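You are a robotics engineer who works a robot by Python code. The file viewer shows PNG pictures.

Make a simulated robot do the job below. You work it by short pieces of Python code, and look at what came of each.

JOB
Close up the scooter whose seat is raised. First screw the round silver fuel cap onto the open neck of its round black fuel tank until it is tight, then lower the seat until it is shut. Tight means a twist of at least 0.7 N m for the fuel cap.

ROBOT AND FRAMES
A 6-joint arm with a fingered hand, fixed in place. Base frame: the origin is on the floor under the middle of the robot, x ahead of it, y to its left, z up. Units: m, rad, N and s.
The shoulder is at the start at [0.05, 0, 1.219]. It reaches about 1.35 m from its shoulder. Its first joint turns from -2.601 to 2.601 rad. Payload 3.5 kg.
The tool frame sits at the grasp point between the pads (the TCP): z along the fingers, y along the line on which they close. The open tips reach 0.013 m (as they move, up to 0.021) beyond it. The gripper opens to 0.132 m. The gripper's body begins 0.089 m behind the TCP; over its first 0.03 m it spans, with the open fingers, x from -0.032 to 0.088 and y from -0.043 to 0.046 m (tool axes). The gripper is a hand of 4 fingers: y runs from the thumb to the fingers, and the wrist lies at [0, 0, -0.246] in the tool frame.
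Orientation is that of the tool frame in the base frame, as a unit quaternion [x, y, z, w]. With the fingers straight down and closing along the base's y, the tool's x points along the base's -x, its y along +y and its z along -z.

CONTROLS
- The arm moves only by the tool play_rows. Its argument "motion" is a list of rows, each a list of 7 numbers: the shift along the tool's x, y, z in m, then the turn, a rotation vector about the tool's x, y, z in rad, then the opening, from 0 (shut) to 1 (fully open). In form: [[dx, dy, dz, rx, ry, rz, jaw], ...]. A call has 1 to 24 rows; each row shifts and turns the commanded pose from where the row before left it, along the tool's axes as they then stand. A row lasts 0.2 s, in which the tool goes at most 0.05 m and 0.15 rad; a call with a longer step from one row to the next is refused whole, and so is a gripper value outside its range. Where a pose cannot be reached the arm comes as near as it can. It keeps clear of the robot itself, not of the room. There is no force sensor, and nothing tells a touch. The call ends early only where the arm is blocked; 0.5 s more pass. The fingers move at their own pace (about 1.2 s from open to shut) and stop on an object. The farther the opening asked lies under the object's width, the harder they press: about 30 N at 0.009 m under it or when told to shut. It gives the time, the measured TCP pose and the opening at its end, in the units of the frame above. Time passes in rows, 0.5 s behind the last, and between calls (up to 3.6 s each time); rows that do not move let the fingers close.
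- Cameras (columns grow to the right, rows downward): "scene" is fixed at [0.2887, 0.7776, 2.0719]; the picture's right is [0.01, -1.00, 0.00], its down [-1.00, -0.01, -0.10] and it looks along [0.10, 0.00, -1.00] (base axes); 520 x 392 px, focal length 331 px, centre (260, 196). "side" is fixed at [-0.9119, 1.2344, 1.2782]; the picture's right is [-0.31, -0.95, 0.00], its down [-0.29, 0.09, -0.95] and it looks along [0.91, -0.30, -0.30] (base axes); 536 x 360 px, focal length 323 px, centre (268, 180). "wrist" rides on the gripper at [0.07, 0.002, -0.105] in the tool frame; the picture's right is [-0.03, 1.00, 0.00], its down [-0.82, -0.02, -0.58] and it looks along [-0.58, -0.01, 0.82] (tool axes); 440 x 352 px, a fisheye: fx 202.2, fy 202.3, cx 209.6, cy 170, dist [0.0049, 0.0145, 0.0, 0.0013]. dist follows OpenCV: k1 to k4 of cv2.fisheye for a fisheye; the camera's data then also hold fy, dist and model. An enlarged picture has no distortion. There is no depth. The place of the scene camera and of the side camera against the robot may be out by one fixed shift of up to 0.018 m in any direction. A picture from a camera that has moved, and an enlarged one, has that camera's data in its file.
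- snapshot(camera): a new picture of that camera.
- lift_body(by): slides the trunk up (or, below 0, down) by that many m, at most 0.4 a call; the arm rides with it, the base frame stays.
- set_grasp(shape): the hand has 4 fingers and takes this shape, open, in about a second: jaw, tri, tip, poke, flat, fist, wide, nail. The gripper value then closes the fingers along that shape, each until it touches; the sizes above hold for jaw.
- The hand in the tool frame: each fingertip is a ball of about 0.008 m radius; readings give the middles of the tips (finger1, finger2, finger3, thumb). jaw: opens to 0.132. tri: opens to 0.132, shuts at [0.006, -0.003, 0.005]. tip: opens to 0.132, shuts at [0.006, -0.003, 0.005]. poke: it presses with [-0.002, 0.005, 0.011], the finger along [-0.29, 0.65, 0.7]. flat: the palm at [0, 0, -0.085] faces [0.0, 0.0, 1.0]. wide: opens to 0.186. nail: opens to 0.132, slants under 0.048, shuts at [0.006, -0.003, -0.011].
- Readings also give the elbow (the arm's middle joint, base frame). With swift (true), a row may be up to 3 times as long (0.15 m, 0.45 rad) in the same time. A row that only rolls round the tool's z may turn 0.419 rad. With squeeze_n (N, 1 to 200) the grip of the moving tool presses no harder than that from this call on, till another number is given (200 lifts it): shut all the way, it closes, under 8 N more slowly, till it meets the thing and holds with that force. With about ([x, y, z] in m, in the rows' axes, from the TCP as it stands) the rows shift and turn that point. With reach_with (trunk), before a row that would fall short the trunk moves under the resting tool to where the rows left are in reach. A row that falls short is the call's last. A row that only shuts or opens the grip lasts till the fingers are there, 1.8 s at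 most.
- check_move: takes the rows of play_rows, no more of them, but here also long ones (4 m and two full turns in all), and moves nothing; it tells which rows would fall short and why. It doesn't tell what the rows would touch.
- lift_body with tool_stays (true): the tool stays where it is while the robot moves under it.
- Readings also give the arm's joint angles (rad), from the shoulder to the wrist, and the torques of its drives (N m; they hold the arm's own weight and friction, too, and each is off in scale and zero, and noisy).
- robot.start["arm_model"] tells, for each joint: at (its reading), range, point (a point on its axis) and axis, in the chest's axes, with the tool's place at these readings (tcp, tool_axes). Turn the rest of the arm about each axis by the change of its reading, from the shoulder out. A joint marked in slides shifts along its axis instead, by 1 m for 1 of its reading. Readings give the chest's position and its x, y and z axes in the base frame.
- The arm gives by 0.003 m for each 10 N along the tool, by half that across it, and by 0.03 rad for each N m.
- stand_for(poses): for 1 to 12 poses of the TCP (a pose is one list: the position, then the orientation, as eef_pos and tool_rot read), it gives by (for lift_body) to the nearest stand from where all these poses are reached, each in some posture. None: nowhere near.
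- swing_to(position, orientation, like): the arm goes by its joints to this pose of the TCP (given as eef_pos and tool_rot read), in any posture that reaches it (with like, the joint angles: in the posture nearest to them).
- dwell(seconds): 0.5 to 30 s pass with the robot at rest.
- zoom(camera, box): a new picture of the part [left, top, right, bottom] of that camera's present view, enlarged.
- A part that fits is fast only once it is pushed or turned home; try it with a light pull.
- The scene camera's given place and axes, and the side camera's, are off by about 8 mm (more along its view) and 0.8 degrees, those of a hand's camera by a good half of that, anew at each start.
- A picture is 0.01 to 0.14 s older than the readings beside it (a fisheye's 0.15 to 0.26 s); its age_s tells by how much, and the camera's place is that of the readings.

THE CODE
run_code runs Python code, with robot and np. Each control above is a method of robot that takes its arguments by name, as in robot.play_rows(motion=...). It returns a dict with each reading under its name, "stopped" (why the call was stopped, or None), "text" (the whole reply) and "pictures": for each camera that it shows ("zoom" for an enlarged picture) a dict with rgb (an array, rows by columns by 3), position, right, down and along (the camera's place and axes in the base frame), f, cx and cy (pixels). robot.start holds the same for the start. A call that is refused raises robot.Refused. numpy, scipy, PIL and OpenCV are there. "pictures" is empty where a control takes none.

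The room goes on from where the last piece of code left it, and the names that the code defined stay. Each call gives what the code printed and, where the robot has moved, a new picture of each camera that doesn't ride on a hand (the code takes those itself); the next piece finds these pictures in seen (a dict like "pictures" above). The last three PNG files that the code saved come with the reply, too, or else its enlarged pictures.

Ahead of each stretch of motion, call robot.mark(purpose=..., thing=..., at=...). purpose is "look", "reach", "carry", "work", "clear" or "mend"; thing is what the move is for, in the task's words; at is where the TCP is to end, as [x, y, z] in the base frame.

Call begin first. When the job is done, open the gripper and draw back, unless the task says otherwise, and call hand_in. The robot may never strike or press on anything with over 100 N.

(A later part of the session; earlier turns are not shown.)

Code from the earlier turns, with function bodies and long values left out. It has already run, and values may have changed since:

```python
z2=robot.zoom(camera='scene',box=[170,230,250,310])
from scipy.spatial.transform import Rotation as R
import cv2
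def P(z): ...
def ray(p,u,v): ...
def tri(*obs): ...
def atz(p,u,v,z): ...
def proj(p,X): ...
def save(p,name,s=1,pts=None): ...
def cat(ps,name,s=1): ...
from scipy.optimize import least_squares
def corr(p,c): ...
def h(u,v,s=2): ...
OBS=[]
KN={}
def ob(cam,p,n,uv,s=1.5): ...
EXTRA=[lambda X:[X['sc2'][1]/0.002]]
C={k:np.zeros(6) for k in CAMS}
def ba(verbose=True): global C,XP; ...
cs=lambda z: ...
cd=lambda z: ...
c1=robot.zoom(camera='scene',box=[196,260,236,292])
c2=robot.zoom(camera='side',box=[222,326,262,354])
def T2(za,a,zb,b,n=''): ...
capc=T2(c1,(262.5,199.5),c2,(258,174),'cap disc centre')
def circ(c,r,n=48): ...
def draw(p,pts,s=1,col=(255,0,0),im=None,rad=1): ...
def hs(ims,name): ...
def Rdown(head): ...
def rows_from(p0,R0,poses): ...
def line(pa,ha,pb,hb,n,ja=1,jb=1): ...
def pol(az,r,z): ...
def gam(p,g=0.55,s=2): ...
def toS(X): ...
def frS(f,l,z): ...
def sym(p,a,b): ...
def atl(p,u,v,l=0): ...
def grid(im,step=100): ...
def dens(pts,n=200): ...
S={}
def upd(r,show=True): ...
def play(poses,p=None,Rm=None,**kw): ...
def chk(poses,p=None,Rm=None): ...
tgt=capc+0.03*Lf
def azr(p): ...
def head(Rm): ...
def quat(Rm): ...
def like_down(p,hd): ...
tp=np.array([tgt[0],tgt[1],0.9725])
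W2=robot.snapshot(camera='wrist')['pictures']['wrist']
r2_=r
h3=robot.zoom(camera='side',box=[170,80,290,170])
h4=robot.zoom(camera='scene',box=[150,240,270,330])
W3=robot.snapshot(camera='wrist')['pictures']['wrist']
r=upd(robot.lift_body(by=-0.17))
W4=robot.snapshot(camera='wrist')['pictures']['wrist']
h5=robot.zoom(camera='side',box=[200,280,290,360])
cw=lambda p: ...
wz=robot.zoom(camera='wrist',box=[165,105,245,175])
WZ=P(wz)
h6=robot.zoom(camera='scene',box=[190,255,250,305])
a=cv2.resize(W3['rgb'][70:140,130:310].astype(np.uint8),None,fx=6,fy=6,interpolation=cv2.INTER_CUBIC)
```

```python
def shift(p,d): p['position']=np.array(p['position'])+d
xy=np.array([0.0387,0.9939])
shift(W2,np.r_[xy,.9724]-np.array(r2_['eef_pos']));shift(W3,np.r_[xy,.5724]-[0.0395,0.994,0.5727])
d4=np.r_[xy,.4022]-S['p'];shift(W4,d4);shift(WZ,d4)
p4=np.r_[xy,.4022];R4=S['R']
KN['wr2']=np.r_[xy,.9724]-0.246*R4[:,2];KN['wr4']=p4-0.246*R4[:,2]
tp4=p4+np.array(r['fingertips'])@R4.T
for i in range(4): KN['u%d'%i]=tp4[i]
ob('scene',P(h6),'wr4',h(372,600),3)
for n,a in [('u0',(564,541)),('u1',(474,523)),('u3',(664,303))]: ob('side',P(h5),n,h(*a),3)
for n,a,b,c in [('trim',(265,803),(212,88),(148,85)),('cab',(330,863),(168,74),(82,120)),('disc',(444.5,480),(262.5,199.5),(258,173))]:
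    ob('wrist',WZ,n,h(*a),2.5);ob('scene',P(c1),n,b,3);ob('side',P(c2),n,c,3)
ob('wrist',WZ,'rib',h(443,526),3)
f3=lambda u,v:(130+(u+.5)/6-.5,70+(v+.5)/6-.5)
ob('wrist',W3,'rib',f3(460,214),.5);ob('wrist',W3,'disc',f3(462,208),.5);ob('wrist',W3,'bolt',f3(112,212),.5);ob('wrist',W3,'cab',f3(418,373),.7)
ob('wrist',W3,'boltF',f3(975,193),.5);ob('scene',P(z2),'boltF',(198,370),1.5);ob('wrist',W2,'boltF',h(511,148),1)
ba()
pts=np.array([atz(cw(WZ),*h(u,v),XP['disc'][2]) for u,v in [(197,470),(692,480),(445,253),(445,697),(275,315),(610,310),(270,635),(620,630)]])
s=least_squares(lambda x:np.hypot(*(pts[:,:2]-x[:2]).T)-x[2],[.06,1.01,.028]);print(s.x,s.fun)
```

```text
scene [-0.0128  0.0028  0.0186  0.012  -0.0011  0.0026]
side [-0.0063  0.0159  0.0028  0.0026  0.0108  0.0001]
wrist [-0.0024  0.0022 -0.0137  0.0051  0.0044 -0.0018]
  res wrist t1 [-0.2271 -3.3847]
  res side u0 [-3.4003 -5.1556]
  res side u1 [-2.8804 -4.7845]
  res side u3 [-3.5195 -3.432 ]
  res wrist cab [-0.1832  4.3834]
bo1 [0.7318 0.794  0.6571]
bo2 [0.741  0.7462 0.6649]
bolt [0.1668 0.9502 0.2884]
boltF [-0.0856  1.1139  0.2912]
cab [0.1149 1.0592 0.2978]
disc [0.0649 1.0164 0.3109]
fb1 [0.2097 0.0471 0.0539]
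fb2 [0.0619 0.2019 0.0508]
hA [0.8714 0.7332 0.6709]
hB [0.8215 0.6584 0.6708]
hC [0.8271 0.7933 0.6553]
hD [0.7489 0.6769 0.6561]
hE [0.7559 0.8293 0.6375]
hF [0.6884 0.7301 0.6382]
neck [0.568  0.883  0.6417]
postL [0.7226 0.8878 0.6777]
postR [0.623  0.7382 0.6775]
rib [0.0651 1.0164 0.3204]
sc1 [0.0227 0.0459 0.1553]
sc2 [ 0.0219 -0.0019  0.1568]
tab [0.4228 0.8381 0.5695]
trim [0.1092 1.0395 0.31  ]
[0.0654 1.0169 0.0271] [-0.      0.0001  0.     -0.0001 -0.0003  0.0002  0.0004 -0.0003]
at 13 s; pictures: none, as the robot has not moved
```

```python
h7=robot.zoom(camera='side',box=[222,248,282,298]);h8=robot.zoom(camera='side',box=[218,308,278,350])
wz2=robot.zoom(camera='wrist',box=[275,115,355,205]);wz3=robot.zoom(camera='wrist',box=[75,115,155,205])
WZ2=P(wz2);WZ3=P(wz3);shift(WZ2,d4);shift(WZ3,d4)
def ball(p,c,r,n=24):
    d=c-p['position'];d/=np.linalg.norm(d);a=np.cross(d,[0,0,1.]);a/=np.linalg.norm(a);b=np.cross(d,a)
    t=np.linspace(0,2*np.pi,n,endpoint=False);return c+r*(np.outer(np.cos(t),a)+np.outer(np.sin(t),b))
def balls(p,cs_,r): return np.vstack([ball(p,c,r) for c in cs_])
hs([grid(draw(cd(h7),balls(cd(h7),[KN['wr4']],.042),2,im=gam(P(h7),.7),rad=2))],'a.png')
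hs([grid(draw(cd(h8),balls(cd(h8),tp4,.008),2,im=gam(P(h8),.8),rad=2))],'b.png')
ims=[]
for w in (WZ3,WZ2):
    im=gam(w,.9);draw(cw(w),balls(cw(w),tp4,.008),2,im=im,rad=2);draw(w,balls(w,tp4,.008),2,im=im,rad=2,col=(0,255,0));ims.append(grid(im))
hs(ims,'c.png')
```

```text
at 13 s; pictures: a.png, b.png, c.png
```

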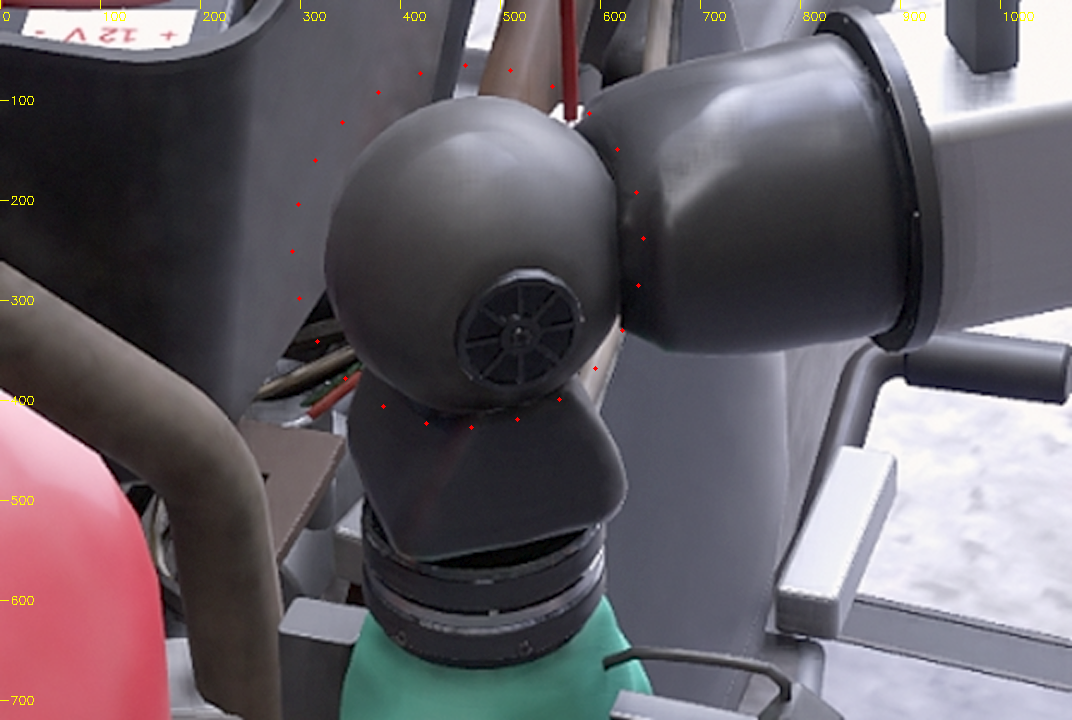

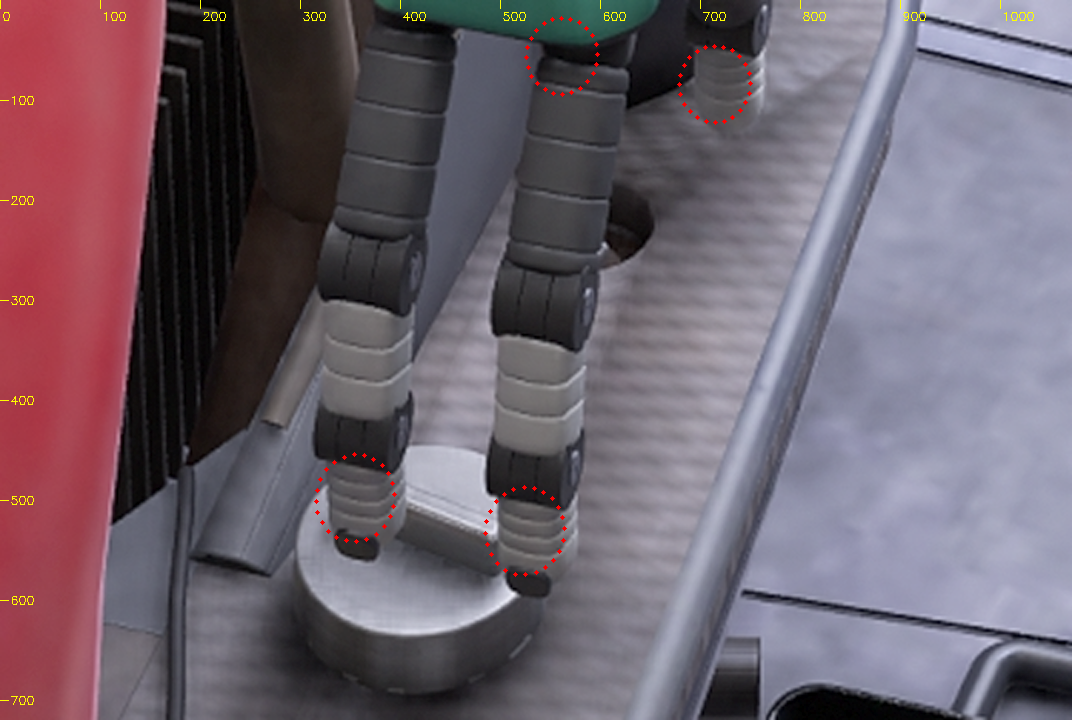

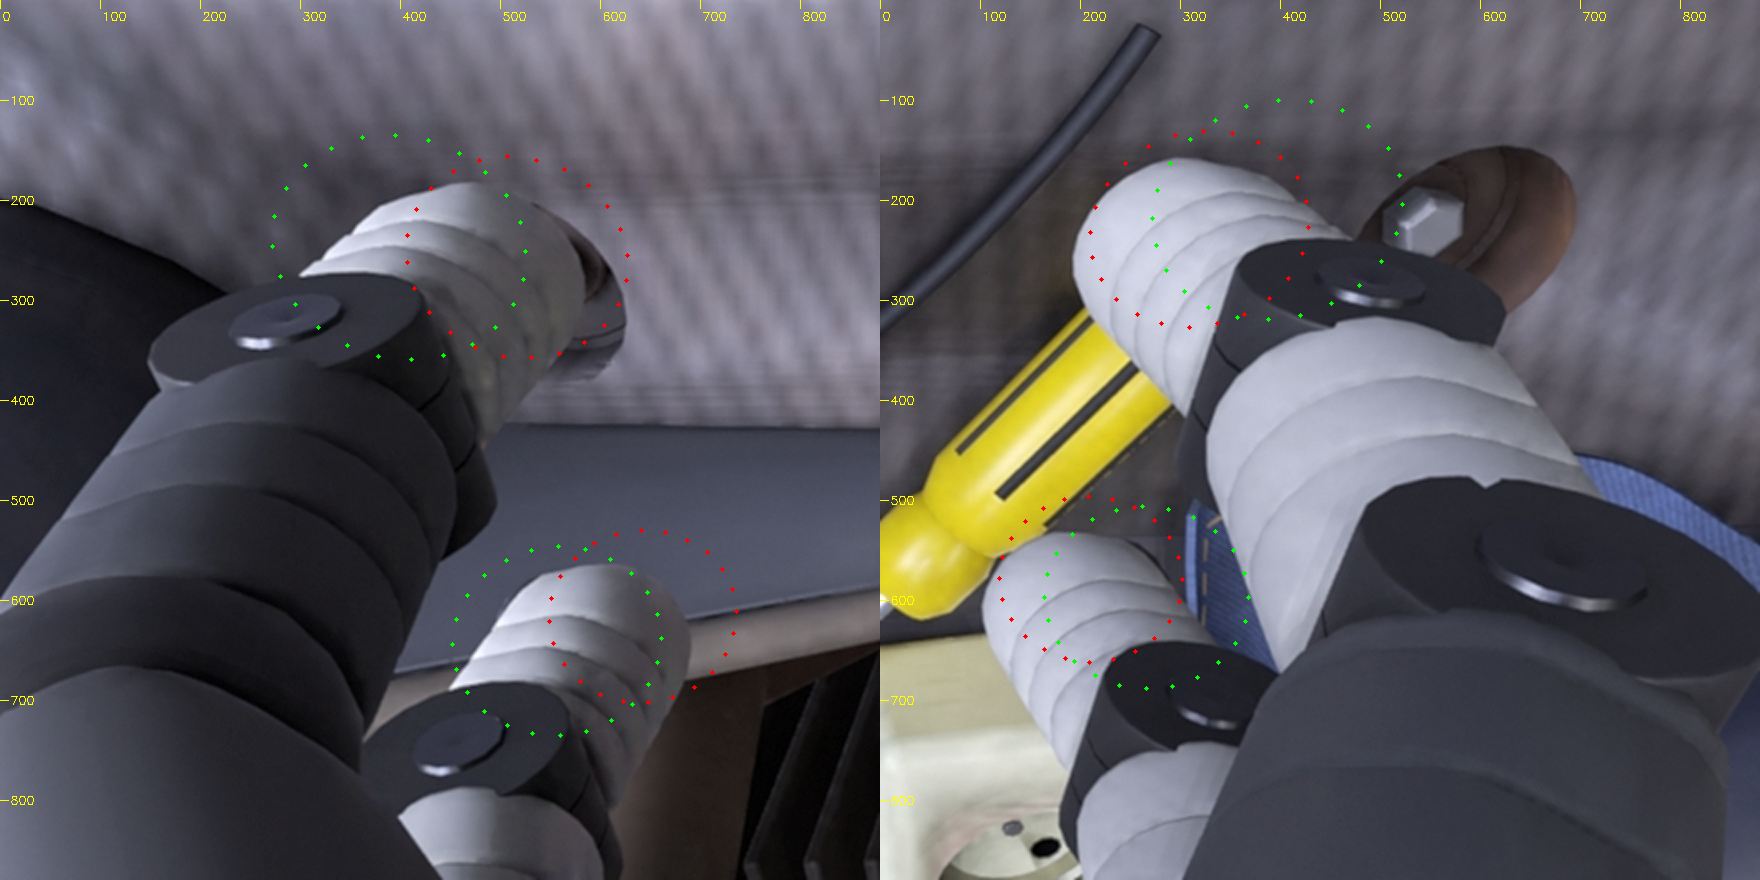

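```python
OBS[:]=[o for o in OBS if not(o[0]=='wrist' and o[2] in('t0','t1','t2','t3')) and not (o[0]=='side' and o[2] in ('u0','u1','u3'))]
ob('wrist',WZ3,'u3',h(478,282),4);ob('wrist',WZ3,'u2',h(598,650),4);ob('wrist',WZ2,'u0',h(302,258),4);ob('wrist',WZ2,'u1',h(193,617),4)
ob('side',P(h7),'wr4',h(476,253),2)
for n,a in [('u0',(536,545)),('u1',(366,510)),('u3',(727,96))]: ob('side',P(h8),n,h(*a),3)
ob('wrist',WZ2,'boltF',h(543,222),4)
ba()
full=list(OBS);Cfull=dict(C)
OBS[:]=[o for o in full if o[2] in ('u0','u1','u2','u3','wr4','rib','disc','trim','cab','bolt','boltF')];E0=list(EXTRA);EXTRA[:]=[]
ba()
pts=np.array([atz(cw(WZ),*h(u,v),XP['disc'][2]) for u,v in [(197,470),(692,480),(445,253),(445,697),(275,315),(610,310),(270,635),(620,630)]])
s=least_squares(lambda x:np.hypot(*(pts[:,:2]-x[:2]).T)-x[2],[.06,1.01,.028]);print(s.x,s.fun)
Cloc=dict(C);XPloc=dict(XP);OBS[:]=full;EXTRA[:]=E0
```

```text
scene [-0.0138 -0.001   0.0173  0.009  -0.0006  0.0032]
side [-0.0093  0.012   0.0018  0.0001  0.0123 -0.0013]
wrist [ 0.0002 -0.0002 -0.0121  0.0023  0.0026 -0.0053]
  res side wr2 [2.4996 2.0821]
  res wrist trim [-2.8785  4.2326]
  res side trim [2.6921 9.1095]
  res wrist cab [-1.2732  8.2108]
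  res side cab [2.286  6.7961]
  res wrist disc [-0.7348  5.8929]
  res wrist rib [-2.221   4.1758]
  res scene boltF [-1.9188 -3.6417]
  res wrist u2 [ 7.269  -7.3769]
  res wrist u1 [-0.0097 -7.5048]
  res side wr4 [-2.1876 -3.0215]
  res side u0 [-4.5897 -7.5721]
  res side u1 [-4.1914 -6.5798]
  res side u3 [-5.6766 -6.5433]
  res wrist boltF [ 8.2047 -2.0153]
bo1 [0.7316 0.7941 0.6564]
bo2 [0.7408 0.7462 0.6642]
bolt [0.165  0.9508 0.2892]
boltF [-0.0883  1.1196  0.2748]
cab [0.1129 1.0597 0.2977]
disc [0.0628 1.0167 0.3113]
fb1 [0.2067 0.0468 0.055 ]
fb2 [0.0589 0.2018 0.0522]
hA [0.8713 0.7331 0.6698]
hB [0.8213 0.6584 0.67  ]
hC [0.8269 0.7933 0.6543]
hD [0.7486 0.6768 0.6554]
hE [0.7556 0.8294 0.6367]
hF [0.688  0.7302 0.6376]
neck [0.5677 0.8833 0.6414]
postL [0.7225 0.888  0.677 ]
postR [0.6227 0.7383 0.6772]
rib [0.063  1.0165 0.3209]
sc1 [0.0199 0.0457 0.157 ]
sc2 [ 0.0191 -0.002   0.1586]
tab [0.4221 0.8385 0.5696]
trim [0.1071 1.04   0.3093]
scene [-0.0022  0.      0.0065  0.0111 -0.0052  0.0092]
side [-0.0031 -0.0129  0.016  -0.0217  0.0023 -0.0104]
wrist [ 0.0002 -0.0005 -0.0117  0.0028  0.0031 -0.0039]
  res wrist disc [-0.6358  3.8806]
  res scene boltF [-1.2556 -2.5195]
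  res wrist u2 [ 5.9437 -4.5374]
  res side u0 [-4.7183 -6.8749]
  res side u1 [-4.0516 -7.533 ]
  res side u3 [ -2.1889 -10.2662]
  res wrist boltF [ 6.698  -2.7742]
bolt [0.1672 0.9517 0.2813]
boltF [-0.0892  1.1216  0.2713]
cab [0.1142 1.0612 0.2924]
disc [0.0634 1.0176 0.3074]
rib [0.0635 1.0174 0.3173]
trim [0.1084 1.0413 0.305 ]
[0.0635 1.0179 0.0272] [-0.0001  0.0001  0.     -0.     -0.0003  0.0003  0.0004 -0.0003]
at 13 s; pictures: none, as the robot has not moved
```

```python
def o2(p,u,v): return np.array([(u-p['cx'])/p['f'],(v-p['cy'])/p['f']])*1000
print(o2(P(c2),258,173),o2(P(h8),*h(418,541)),o2(P(c2),82,120),o2(P(h8),*h(185,452)),o2(P(c2),148,85),o2(P(h8),*h(275,422)))
print(P(h8)['position'],P(c2)['position'],P(h8)['along'],P(c2)['along'])
for cc in (Cfull,Cloc):
    w=lambda p:corr(p,cc['wrist'])
    for n in ('rib','disc','cab','boltF','bolt'):
        ob_=[(w(o[1]),o[3],o[4]) for o in full if o[0]=='wrist' and o[2]==n]
        X,e=tri(*ob_);print(n,len(ob_),X,np.round(e,4))
for zz in (.306,.311,.316,.321):
    pts=np.array([atz(cw(WZ),*h(u,v),zz) for u,v in [(197,470),(692,480),(445,253),(445,697),(275,315),(610,310),(270,635),(620,630)]])
    s=least_squares(lambda x:np.hypot(*(pts[:,:2]-x[:2]).T)-x[2],[.06,1.01,.028]);print(zz,s.x)
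```

```text
[-82.8301 493.2037] [-83.2341 493.4322] [-125.1714  480.4532] [-125.2752  477.3736] [-109.2934  472.0331] [-109.0361  471.9606]
[-0.9119  1.2344  1.2782] [-0.9119  1.2344  1.2782] [ 0.9067 -0.2953 -0.3011] [ 0.9067 -0.2953 -0.3011]
rib 3 [0.0639 1.0182 0.3158] [0.0008 0.0001 0.0009]
disc 2 [0.0663 1.0208 0.2982] [0.0002 0.0002]
cab 2 [0.1182 1.0657 0.2838] [0. 0.]
boltF 3 [-0.0883  1.1213  0.2718] [0.0014 0.0006 0.0012]
bolt 2 [0.1696 0.9511 0.2807] [0.0007 0.0007]
rib 3 [0.0633 1.0181 0.316 ] [0.0012 0.0003 0.001 ]
disc 2 [0.0658 1.0207 0.298 ] [0.0001 0.0001]
cab 2 [0.1178 1.0655 0.2835] [0.0001 0.0001]
boltF 3 [-0.0889  1.1218  0.2707] [0.0013 0.0008 0.0015]
bolt 2 [0.1681 0.951  0.2822] [0.0006 0.0006]
0.306 [0.064  1.0185 0.0274]
0.311 [0.0624 1.0164 0.0267]
0.316 [0.0608 1.0144 0.0261]
0.321 [0.0592 1.0123 0.0254]
at 13 s; pictures: none, as the robot has not moved
```

```python
C=dict(Cloc)
cap=np.array([0.0637,1.0180,0.307])
robot.mark(purpose='reach',thing='fuel cap',at=[.0637,1.018,.306])
d=R4.T@np.r_[cap[:2]-xy,0];d[2]=0
rows=[[d[0]*k,d[1]*k,0,0,0,0,j] for k,j in ((.35,.78),(.4,.66),(.25,.56))]
r=upd(robot.play_rows(motion=[[float(v) for v in w] for w in rows]));print(r['fingertips'],[l for l in r['text'].split('\n') if 'reach' in l])
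pa=S['p'].copy()
r=upd(robot.lift_body(by=-0.07))
W5=robot.snapshot(camera='wrist')['pictures']['wrist']
WZ5=P(robot.zoom(camera='wrist',box=[130,100,290,220]))
h9=robot.zoom(camera='side',box=[218,315,278,357])
tp5=S['p']+np.array(r['fingertips'])@S['R'].T
im=gam(WZ5,.9);draw(cw(WZ5),circ(cap,.0273),2,im=im,rad=2);draw(cw(WZ5),balls(cw(WZ5),tp5,.008),2,im=im,rad=1,col=(0,255,0))
hs([grid(im)],'a.png')
im=gam(P(h9),.8);draw(cd(h9),circ(cap,.0273),2,im=im,rad=2);draw(cd(h9),balls(cd(h9),tp5,.008),2,im=im,rad=1,col=(0,255,0))
hs([grid(im)],'b.png')
```

```text
t 14.1 p [0.0642 1.0167 0.4025] head 236.05 z [ 0.0036 -0.0026 -1.    ] w 0.0761 stop None
   q [-1.559, 0.0, 0.25, 0.288, -0.003, -1.574, -0.993] tq [-0.35, 0.01, -0.21, -0.22, -0.03, 0.06, 0.02] chest z 0.6487
[[0.0183, 0.0435, 0.0045], [-0.0182, 0.0436, 0.0047], [-0.0183, -0.0422, 0.005], [0.0185, -0.0486, 0.0059]] []
t 15.5 p [0.0635 1.0174 0.3321] head 236.21 z [ 0.0054 -0.0016 -1.    ] w 0.0731 stop None
   q [-1.559, 0.0, 0.25, 0.288, -0.003, -1.573, -0.993] tq [-0.17, 0.05, 0.01, 0.03, 0.01, -0.04, 0.0] chest z 0.5783
at 15 s; pictures: scene, side, a.png, b.png
```

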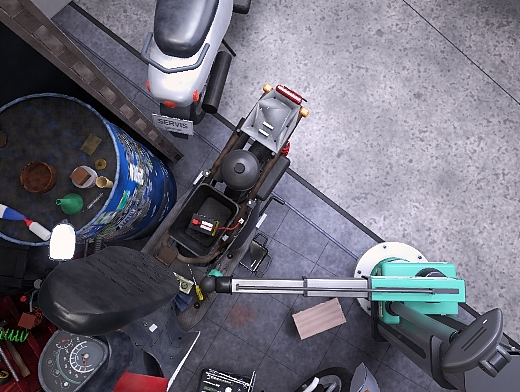

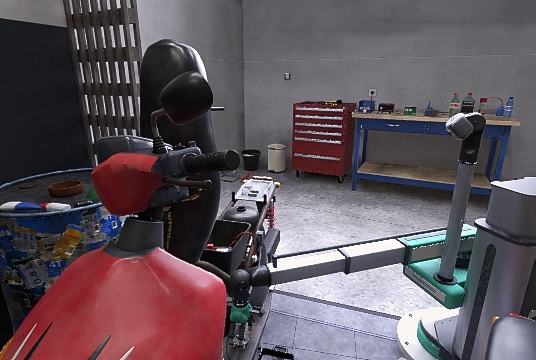

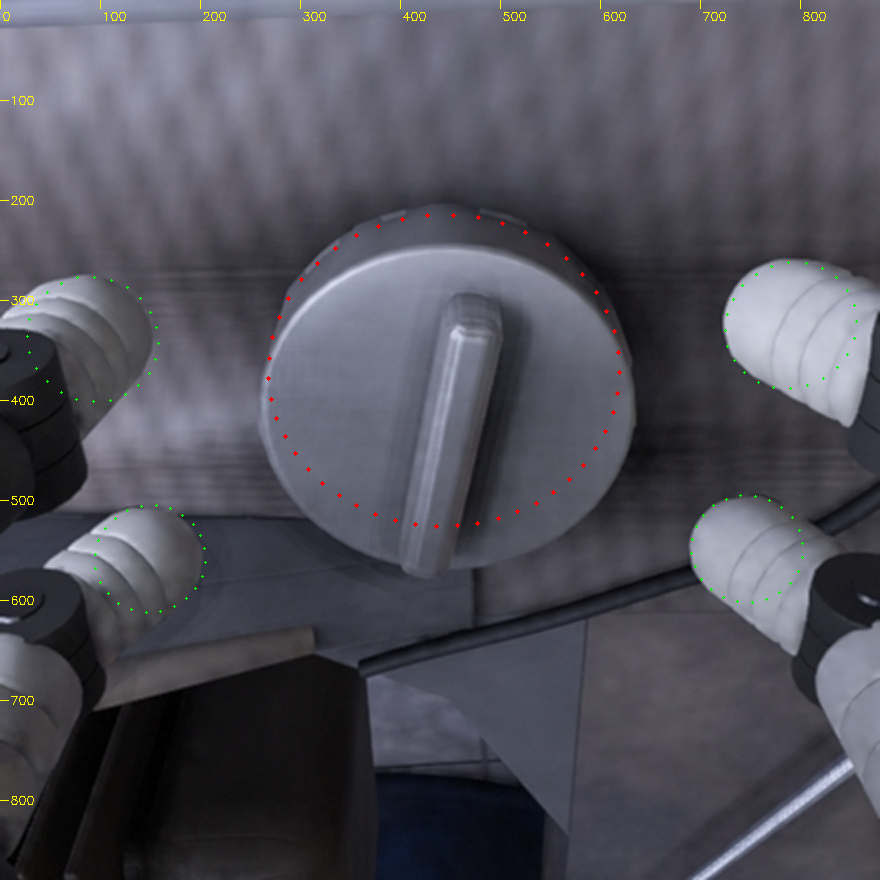

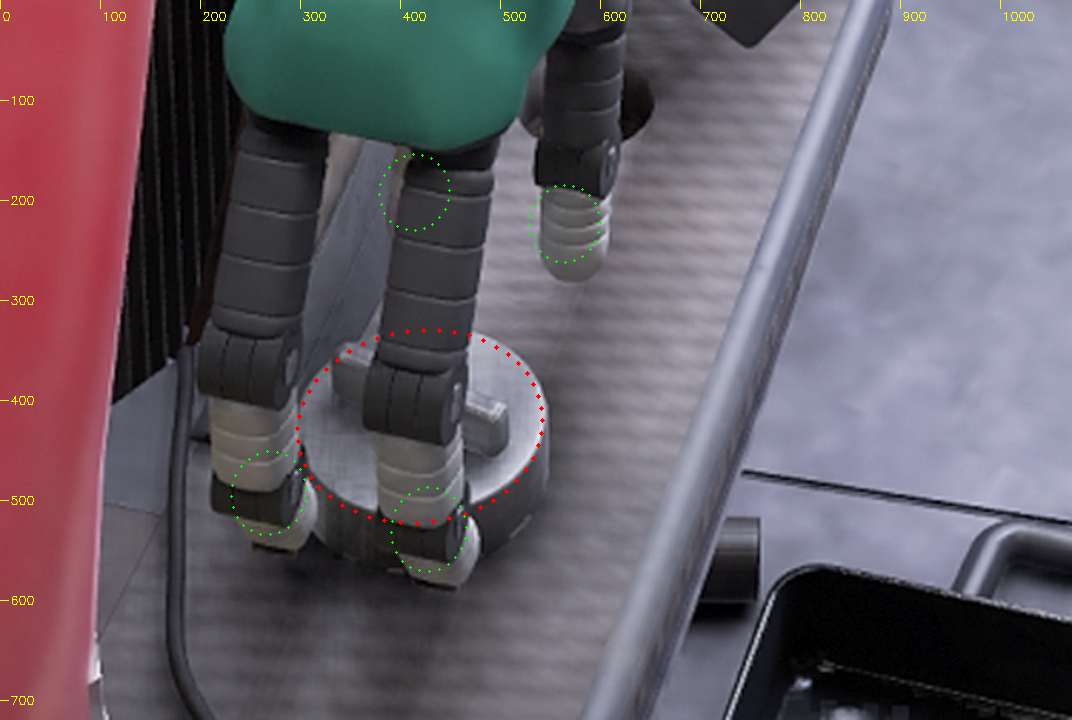

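```python
old=WZ5
WZ5=P(robot.zoom(camera='wrist',box=[130,100,290,220]))
print(np.abs(old['rgb'].astype(float)-WZ5['rgb']).mean(),old['position'],WZ5['position'])
def edgepts(p,c,r,zlo=None,angs=None,w=14):
    # refine the disc outline along radial lines in the picture
    g=cv2.GaussianBlur(p['rgb'].astype(np.float32).mean(2),(0,0),1.0)
    from scipy.ndimage import map_coordinates
    out=[]
    for a in angs:
        u=c+r*np.array([np.cos(a),np.sin(a)]);n=(u-c)/np.linalg.norm(u-c)
        t=np.arange(-w,w,.25);v=map_coordinates(g,[(u[1]+t*n[1]),(u[0]+t*n[0])],order=1)
        k=np.argmin(np.gradient(v));out.append(u+t[k]*n)
    return np.array(out)
an=np.radians([0,20,40,60,120,140,160,180,200,220,240,260,280,300,320,340])
E4=edgepts(WZ,np.array(h(444.5,475)),np.array([123.5,111]),angs=an,w=6)
E5=edgepts(WZ5,np.array(h(447,408)),np.array([93.5,81]),angs=an,w=6)
def fitdisc(views,x0,Rfix=None):
    def res(x):
        rr=[]
        for p,E in views:
            q=np.array([atz(p,u,v,x[2]) for u,v in E]);rr+=list((np.hypot(*(q[:,:2]-x[:2]).T)-x[3])/(p['position'][2]-x[2])*.15)
        if Rfix: rr.append((x[3]-Rfix)*10)
        return np.array(rr)
    s=least_squares(res,x0,loss='soft_l1',f_scale=3e-4,x_scale=.01);return s.x,np.round(s.fun*1000,1)
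print(fitdisc([(cw(WZ),E4),(cw(WZ5),E5)],[*cap,.027]))
for v in ((cw(WZ),E4),(cw(WZ5),E5)):
    for Rf in (.0265,.027,.0275,.028): print(Rf,fitdisc([v],[*cap,.027],Rf)[0])
print(tri((cw(WZ),*h(265,803)),(cw(WZ5),*h(313,640))),tri((cw(WZ),*h(330,863)),(cw(WZ5),*h(362,668))))
```

```text
3.6765754132231403 [0.0246 0.9609 0.4372] [0.0246 0.9609 0.4372]
(array([0.0559, 1.0074, 0.3403, 0.0226]), array([ 1.1,  0.2, -1.2, -2.6, -3.2, -2.5, -1.2, -0.1,  1.3,  2.4,  3.2,
        3.6,  3.7,  3.5,  3.1,  2.2,  0.1,  0.1,  0.2, -0.1,  0.4,  0.5,
        0.3, -0.2, -0. , -0. , -0.2, -0.5, -0.6, -0.4, -0.5, -0.4]))
0.0265 [0.0624 1.0164 0.3109 0.0265]
0.027 [0.0637 1.018  0.307  0.027 ]
0.0275 [0.0649 1.0196 0.3031 0.0275]
0.028 [0.0662 1.0211 0.2992 0.028 ]
0.0265 [0.0624 1.0166 0.3221 0.0265]
0.027 [0.0631 1.0177 0.3198 0.027 ]
0.0275 [0.0639 1.0189 0.3174 0.0275]
0.028 [0.0647 1.0201 0.3151 0.028 ]
(array([0.0783, 1.0126, 0.3604]), [5.52868098172496e-05, 5.528680981748344e-05]) (array([0.0835, 1.0277, 0.3494]), [0.00015788182720962053, 0.0001578818272095769])
at 15 s; pictures: 097_zoom.png
```

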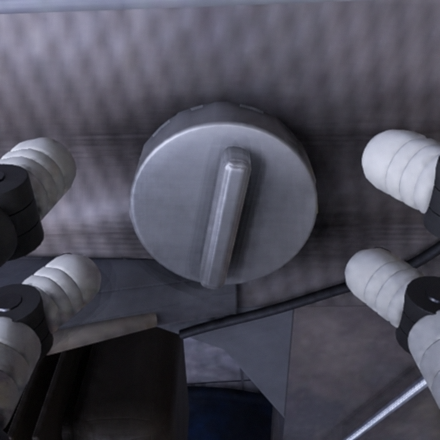

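```python
r=upd(robot.dwell(seconds=0.5));print(r['fingertips'])
WZ6=P(robot.zoom(camera='wrist',box=[130,100,290,220]))
h10=robot.zoom(camera='side',box=[218,315,278,357])
tp5=S['p']+np.array(r['fingertips'])@S['R'].T
im=gam(WZ6,.9);draw(cw(WZ6),circ(cap,.0273),2,im=im,rad=2);draw(cw(WZ6),balls(cw(WZ6),tp5,.008),2,im=im,rad=1,col=(0,255,0))
hs([grid(im)],'a.png')
im=gam(P(h10),.8);draw(cd(h10),circ(cap,.0273),2,im=im,rad=2);draw(cd(h10),balls(cd(h10),tp5,.008),2,im=im,rad=1,col=(0,255,0))
hs([grid(im)],'b.png')
```

```text
t 16.0 p [0.0635 1.0174 0.3321] head 236.21 z [ 0.0054 -0.0016 -1.    ] w 0.0731 stop None
   q [-1.559, 0.0, 0.25, 0.288, -0.003, -1.573, -0.993] tq [0.12, 0.05, -0.17, 0.06, 0.02, -0.02, 0.02] chest z 0.5783
[[0.0182, 0.045, 0.0049], [-0.0184, 0.0452, 0.0054], [-0.0181, -0.0442, 0.0051], [0.0182, -0.0449, 0.0049]]
at 16 s; pictures: scene, side, a.png, b.png
```

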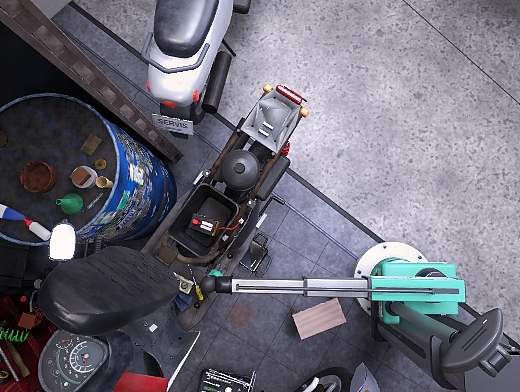

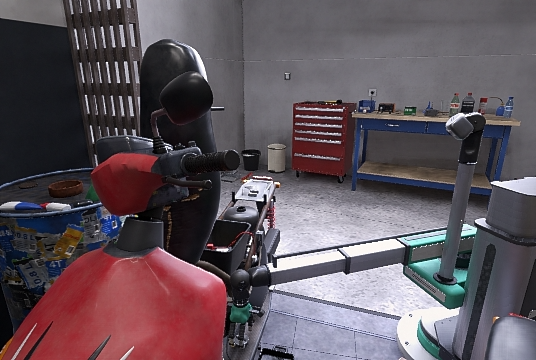

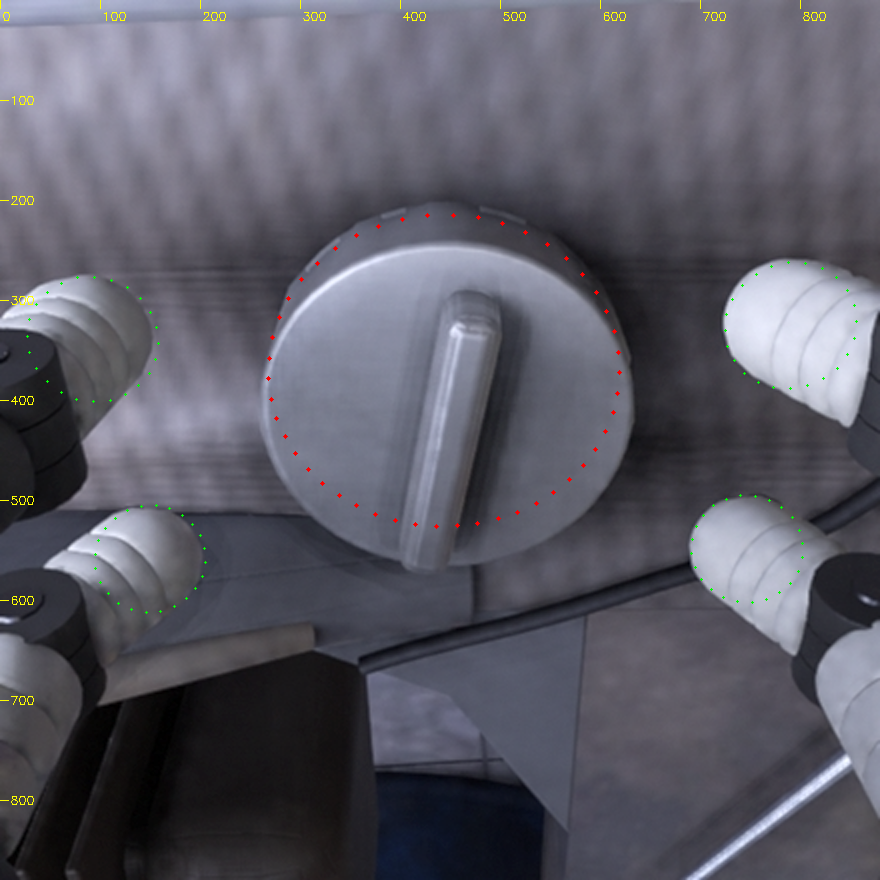

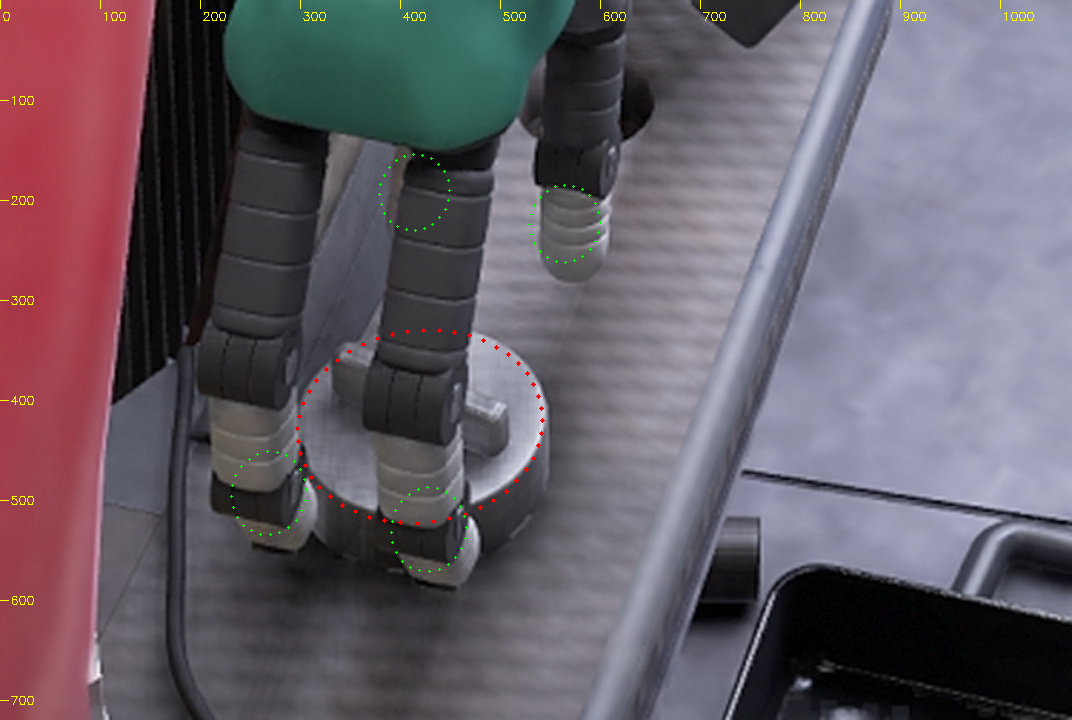

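```python
stale={id(W3),id(WZ),id(P(h5)),id(P(h6)),id(P(h7)),id(P(h8))}
OBS[:]=[o for o in full if id(o[1]) not in stale and not (id(o[1])==id(WZ2) and o[2]=='boltF')]
p5=S['p'].copy();R5=S['R'].copy()
for i in range(4): KN['v%d'%i]=tp5[i]
KN['wr5']=p5-.246*R5[:,2]
for n,a in [('v0',(790,324)),('v1',(747,548)),('v2',(148,560)),('v3',(90,339))]: ob('wrist',WZ6,n,h(*a),2)
for n,a in [('v0',(441,546)),('v1',(279,510)),('v3',(573,243))]: ob('side',P(h10),n,h(*a),2)
ob('wrist',WZ6,'trim',h(313,636),2);ob('wrist',WZ6,'disc',h(446.5,412),2);ob('wrist',WZ6,'rib',h(449,450),2)
OBS[:]=[o for o in OBS if o[2]!='cab']
h11=robot.zoom(camera='side',box=[215,255,275,305]);h12=robot.zoom(camera='scene',box=[185,258,245,308])
ba()
E6=edgepts(WZ6,np.array(h(447,405)),np.array([93,80.5]),angs=an,w=6)
for Rf in (.027,.0275,.028): print(Rf,fitdisc([(cw(WZ6),E6)],[*cap,.027],Rf)[0])
hs([grid(draw(cd(h11),balls(cd(h11),[KN['wr5']],.037),2,im=gam(P(h11),.7),rad=2)),grid(draw(cs(h12),balls(cs(h12),[KN['wr5']],.037),2,im=gam(P(h12),.7),rad=2))],'a.png')
```

```text
scene [-0.0056  0.0025  0.0152  0.0116 -0.007   0.0021]
side [-0.007   0.0167  0.0026  0.0037  0.0105  0.0034]
wrist [ 0.0005 -0.0013 -0.0109 -0.0015  0.0024 -0.004 ]
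bo1 [0.7317 0.7955 0.6587]
bo2 [0.7409 0.7476 0.6663]
bolt [0.165  0.9535 0.2915]
boltF [-0.0816  1.1109  0.3251]
disc [0.0637 1.0193 0.314 ]
fb1 [0.2096 0.0518 0.0536]
fb2 [0.0618 0.2067 0.051 ]
hA [0.8713 0.7346 0.6726]
hB [0.8215 0.6598 0.6722]
hC [0.827  0.7948 0.6571]
hD [0.7488 0.6783 0.6573]
hE [0.7557 0.8309 0.6393]
hF [0.6883 0.7317 0.6395]
neck [0.5676 0.8846 0.6433]
postL [0.7225 0.8893 0.6796]
postR [0.6229 0.7395 0.6787]
rib [0.0636 1.0195 0.3237]
sc1 [0.0229 0.0499 0.1543]
sc2 [ 0.0233 -0.      0.1537]
tab [0.4223 0.8401 0.571 ]
trim [0.1089 1.0428 0.314 ]
0.027 [0.0632 1.0182 0.3181 0.027 ]
0.0275 [0.064  1.0193 0.3157 0.0275]
0.028 [0.0648 1.0205 0.3133 0.028 ]
at 16 s; pictures: none, as the robot has not moved
```

```python
cap=np.array([0.0639,1.0194,0.3145])
robot.mark(purpose='reach',thing='fuel cap',at=[.0639,1.0194,.3135])
r=upd(robot.lift_body(by=-0.0185))
d=R5.T@np.r_[cap[:2]-(p5[:2]+pa[:2])/2,0];print(d)
r=upd(robot.play_rows(motion=[[float(d[0]),float(d[1]),0,0,0,0,.5],[0,0,0,0,0,0,0]]));print(r['fingertips'])
WZ7=P(robot.zoom(camera='wrist',box=[130,100,290,220]))
h13=robot.zoom(camera='side',box=[218,315,278,357])
tp=S['p']+np.array(r['fingertips'])@S['R'].T
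im=gam(WZ7,.9);draw(cw(WZ7),circ(cap,.0277),2,im=im,rad=2);draw(cw(WZ7),balls(cw(WZ7),tp,.008),2,im=im,rad=1,col=(0,255,0))
hs([grid(im)],'a.png')
im=gam(P(h13),.8);draw(cd(h13),circ(cap,.0277),2,im=im,rad=2);draw(cd(h13),balls(cd(h13),tp,.008),2,im=im,rad=1,col=(0,255,0))
hs([grid(im)],'b.png')
```

```text
t 16.7 p [0.0644 1.0168 0.3138] head 236.05 z [ 0.0009 -0.0018 -1.    ] w 0.073 stop None
   q [-1.557, 0.0, 0.25, 0.288, -0.002, -1.573, -0.993] tq [0.33, 0.0, 0.06, -0.02, 0.07, -0.01, -0.03] chest z 0.5598
[-0.002   0.0013 -0.    ]
t 17.6 p [0.0641 1.0182 0.3138] head 236.21 z [ 0.0036 -0.0026 -1.    ] w 0.043 stop None
   q [-1.559, 0.0, 0.25, 0.29, -0.003, -1.573, -0.993] tq [-0.13, 0.01, 0.02, 0.07, -0.01, -0.01, 0.02] chest z 0.5607
[[0.0187, 0.0243, 0.0029], [-0.018, 0.0257, 0.0024], [-0.0185, -0.0261, 0.0029], [0.0189, -0.0276, 0.0021]]
at 18 s; pictures: scene, side, a.png, b.png
```

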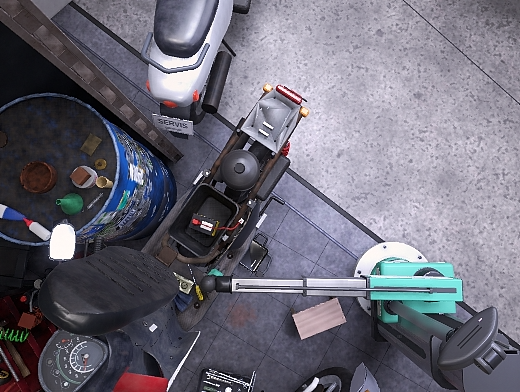

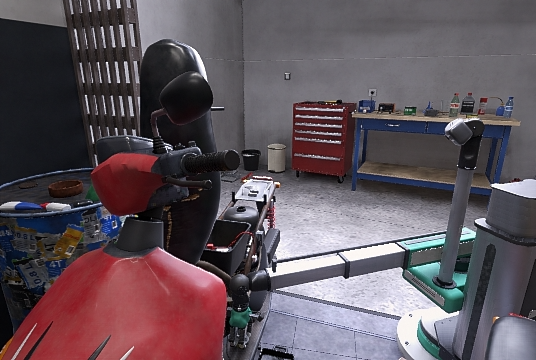

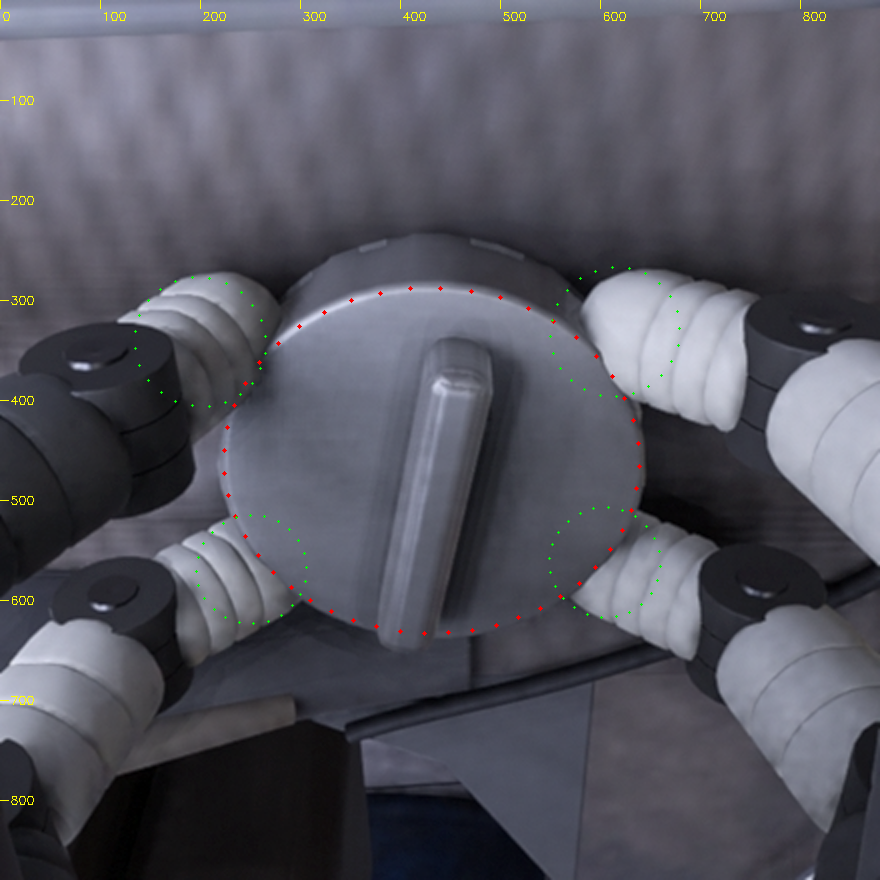

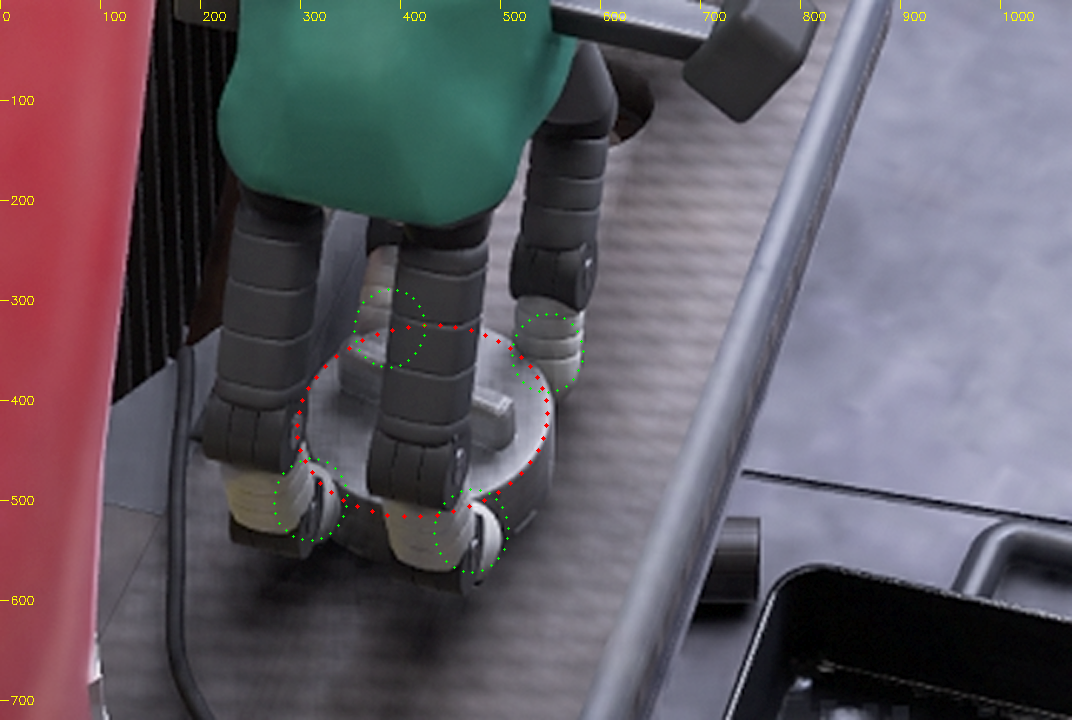

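```python
robot.mark(purpose='carry',thing='fuel cap',at=[.5676,.8846,.70])
r=upd(robot.lift_body(by=0.4));print(r['fingertips'])
W8=robot.snapshot(camera='wrist')['pictures']['wrist']
WZ8=P(robot.zoom(camera='wrist',box=[130,100,290,220]))
h14=robot.zoom(camera='side',box=[170,150,290,260])
hs([grid(gam(W8,.6))],'a.png');hs([grid(gam(WZ8,.8))],'b.png');hs([grid(gam(P(h14),.7))],'c.png')
neck=XP['neck'].copy();O=np.array([neck[0],neck[1],0])
```

```text
t 22.7 p [0.0645 1.019  0.7144] head 236.21 z [ 0.0036 -0.0026 -1.    ] w 0.043 stop None
   q [-1.557, 0.0, 0.25, 0.29, -0.003, -1.573, -0.993] tq [0.02, 0.04, 0.07, 0.0, 0.0, -0.02, 0.01] chest z 0.9605
[[0.0179, 0.0254, 0.0026], [-0.018, 0.0257, 0.0024], [-0.0185, -0.0261, 0.0029], [0.0195, -0.0261, 0.0025]]
at 23 s; pictures: scene, side, a.png, b.png, c.png
```

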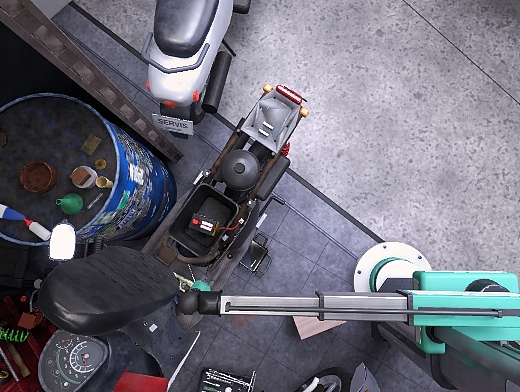

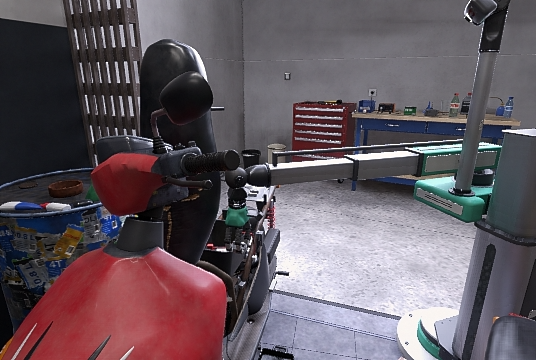

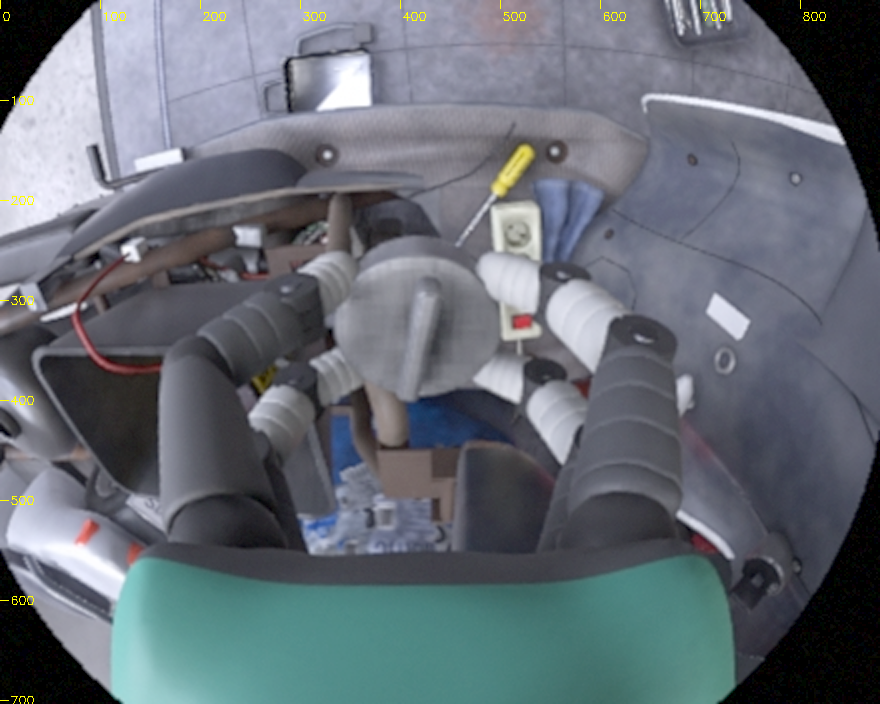

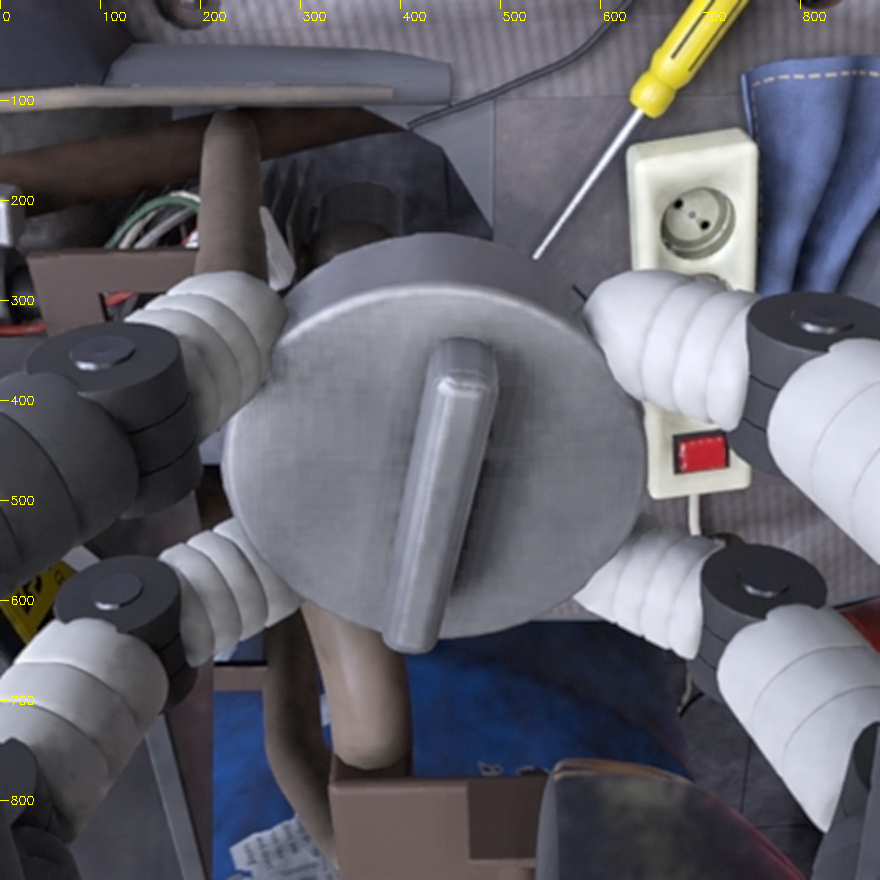

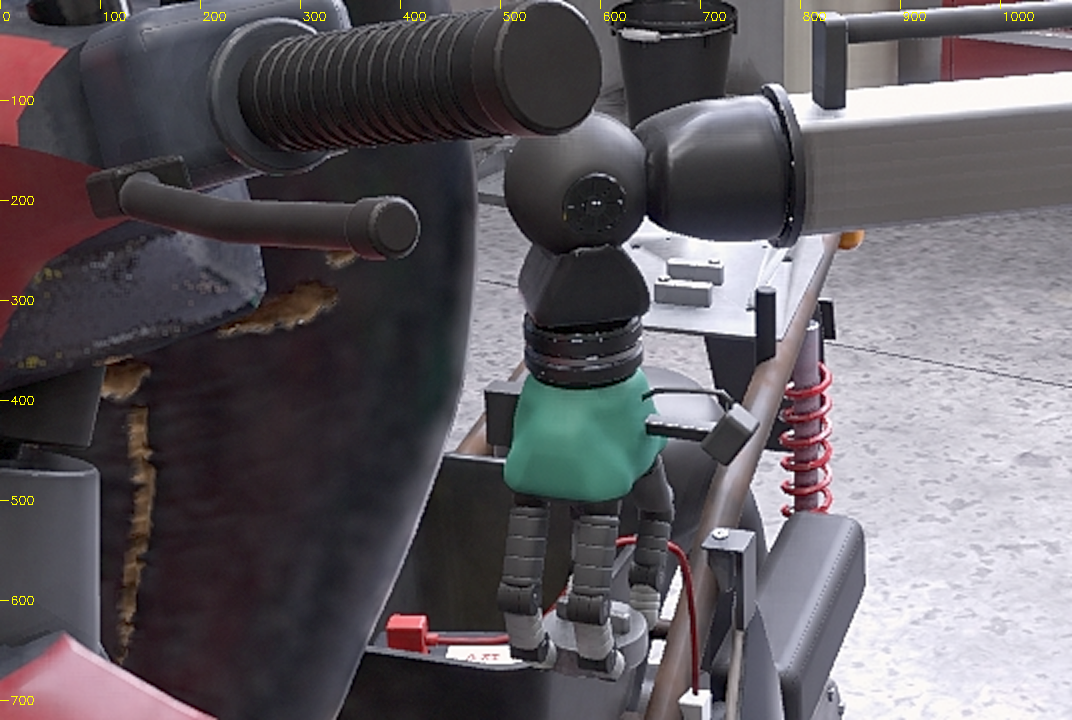

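```python
E8=edgepts(WZ8,np.array(h(436,461)),np.array([105.5,88]),angs=np.radians([0,20,60,75,120,160,180,200,235,250,270,290,305,345]),w=5)
x,rs=fitdisc([(cw(WZ8),E8)],[*S['p'],.0277],.0277);print(x,rs)
capT=S['R'].T@(x[:3]-S['p']);print('cap top centre in tool',capT)
HD=317.
tp=np.r_[neck[:2]-(Rdown(HD)@np.r_[capT[:2],0])[:2],0.7142]
robot.mark(purpose='carry',thing='fuel cap',at=[float(tp[0]),float(tp[1]),.65])
r=upd(robot.swing_to(position=[float(v) for v in tp],orientation=quat(Rdown(HD)),like=like_down(tp,HD)));print(tp,r['fingertips'])
W9=robot.snapshot(camera='wrist')['pictures']['wrist']
WZ9=P(robot.zoom(camera='wrist',box=[130,70,290,220]))
h15=robot.zoom(camera='side',box=[215,172,275,222])
nk=np.vstack([circ(neck,.021),circ(neck-[0,0,.015],.0238)])
hs([grid(gam(W9,.6))],'a.png');hs([grid(draw(cw(WZ9),nk,2,im=gam(WZ9,.7)))],'b.png');hs([grid(draw(cd(h15),nk,2,im=gam(P(h15),.7)))],'c.png')
```

```text
[0.0647 1.0194 0.7161 0.0277] [ 1.2 -0.4  1.8  0.2 -0.7 -0.3  0.7 -1.5  0.5  0.5  0.1 -0.2 -0.3 -0.8
 -0. ]
cap top centre in tool [-0.0004  0.0001 -0.0017]
t 25.8 p [0.5673 0.8836 0.7138] head 317.08 z [ 0.0007  0.0019 -1.    ] w 0.043 stop None
   q [-1.04, 0.0, 0.255, 0.29, 0.0, -1.569, -2.922] tq [-0.58, 0.04, 0.08, 0.1, -0.09, 0.02, 0.07] chest z 0.9609
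[0.568  0.8844 0.7142] [[0.0179, 0.0248, 0.0032], [-0.018, 0.0257, 0.0024], [-0.0185, -0.0261, 0.0029], [0.0195, -0.0261, 0.0025]]
at 26 s; pictures: scene, side, a.png, b.png, c.png
```

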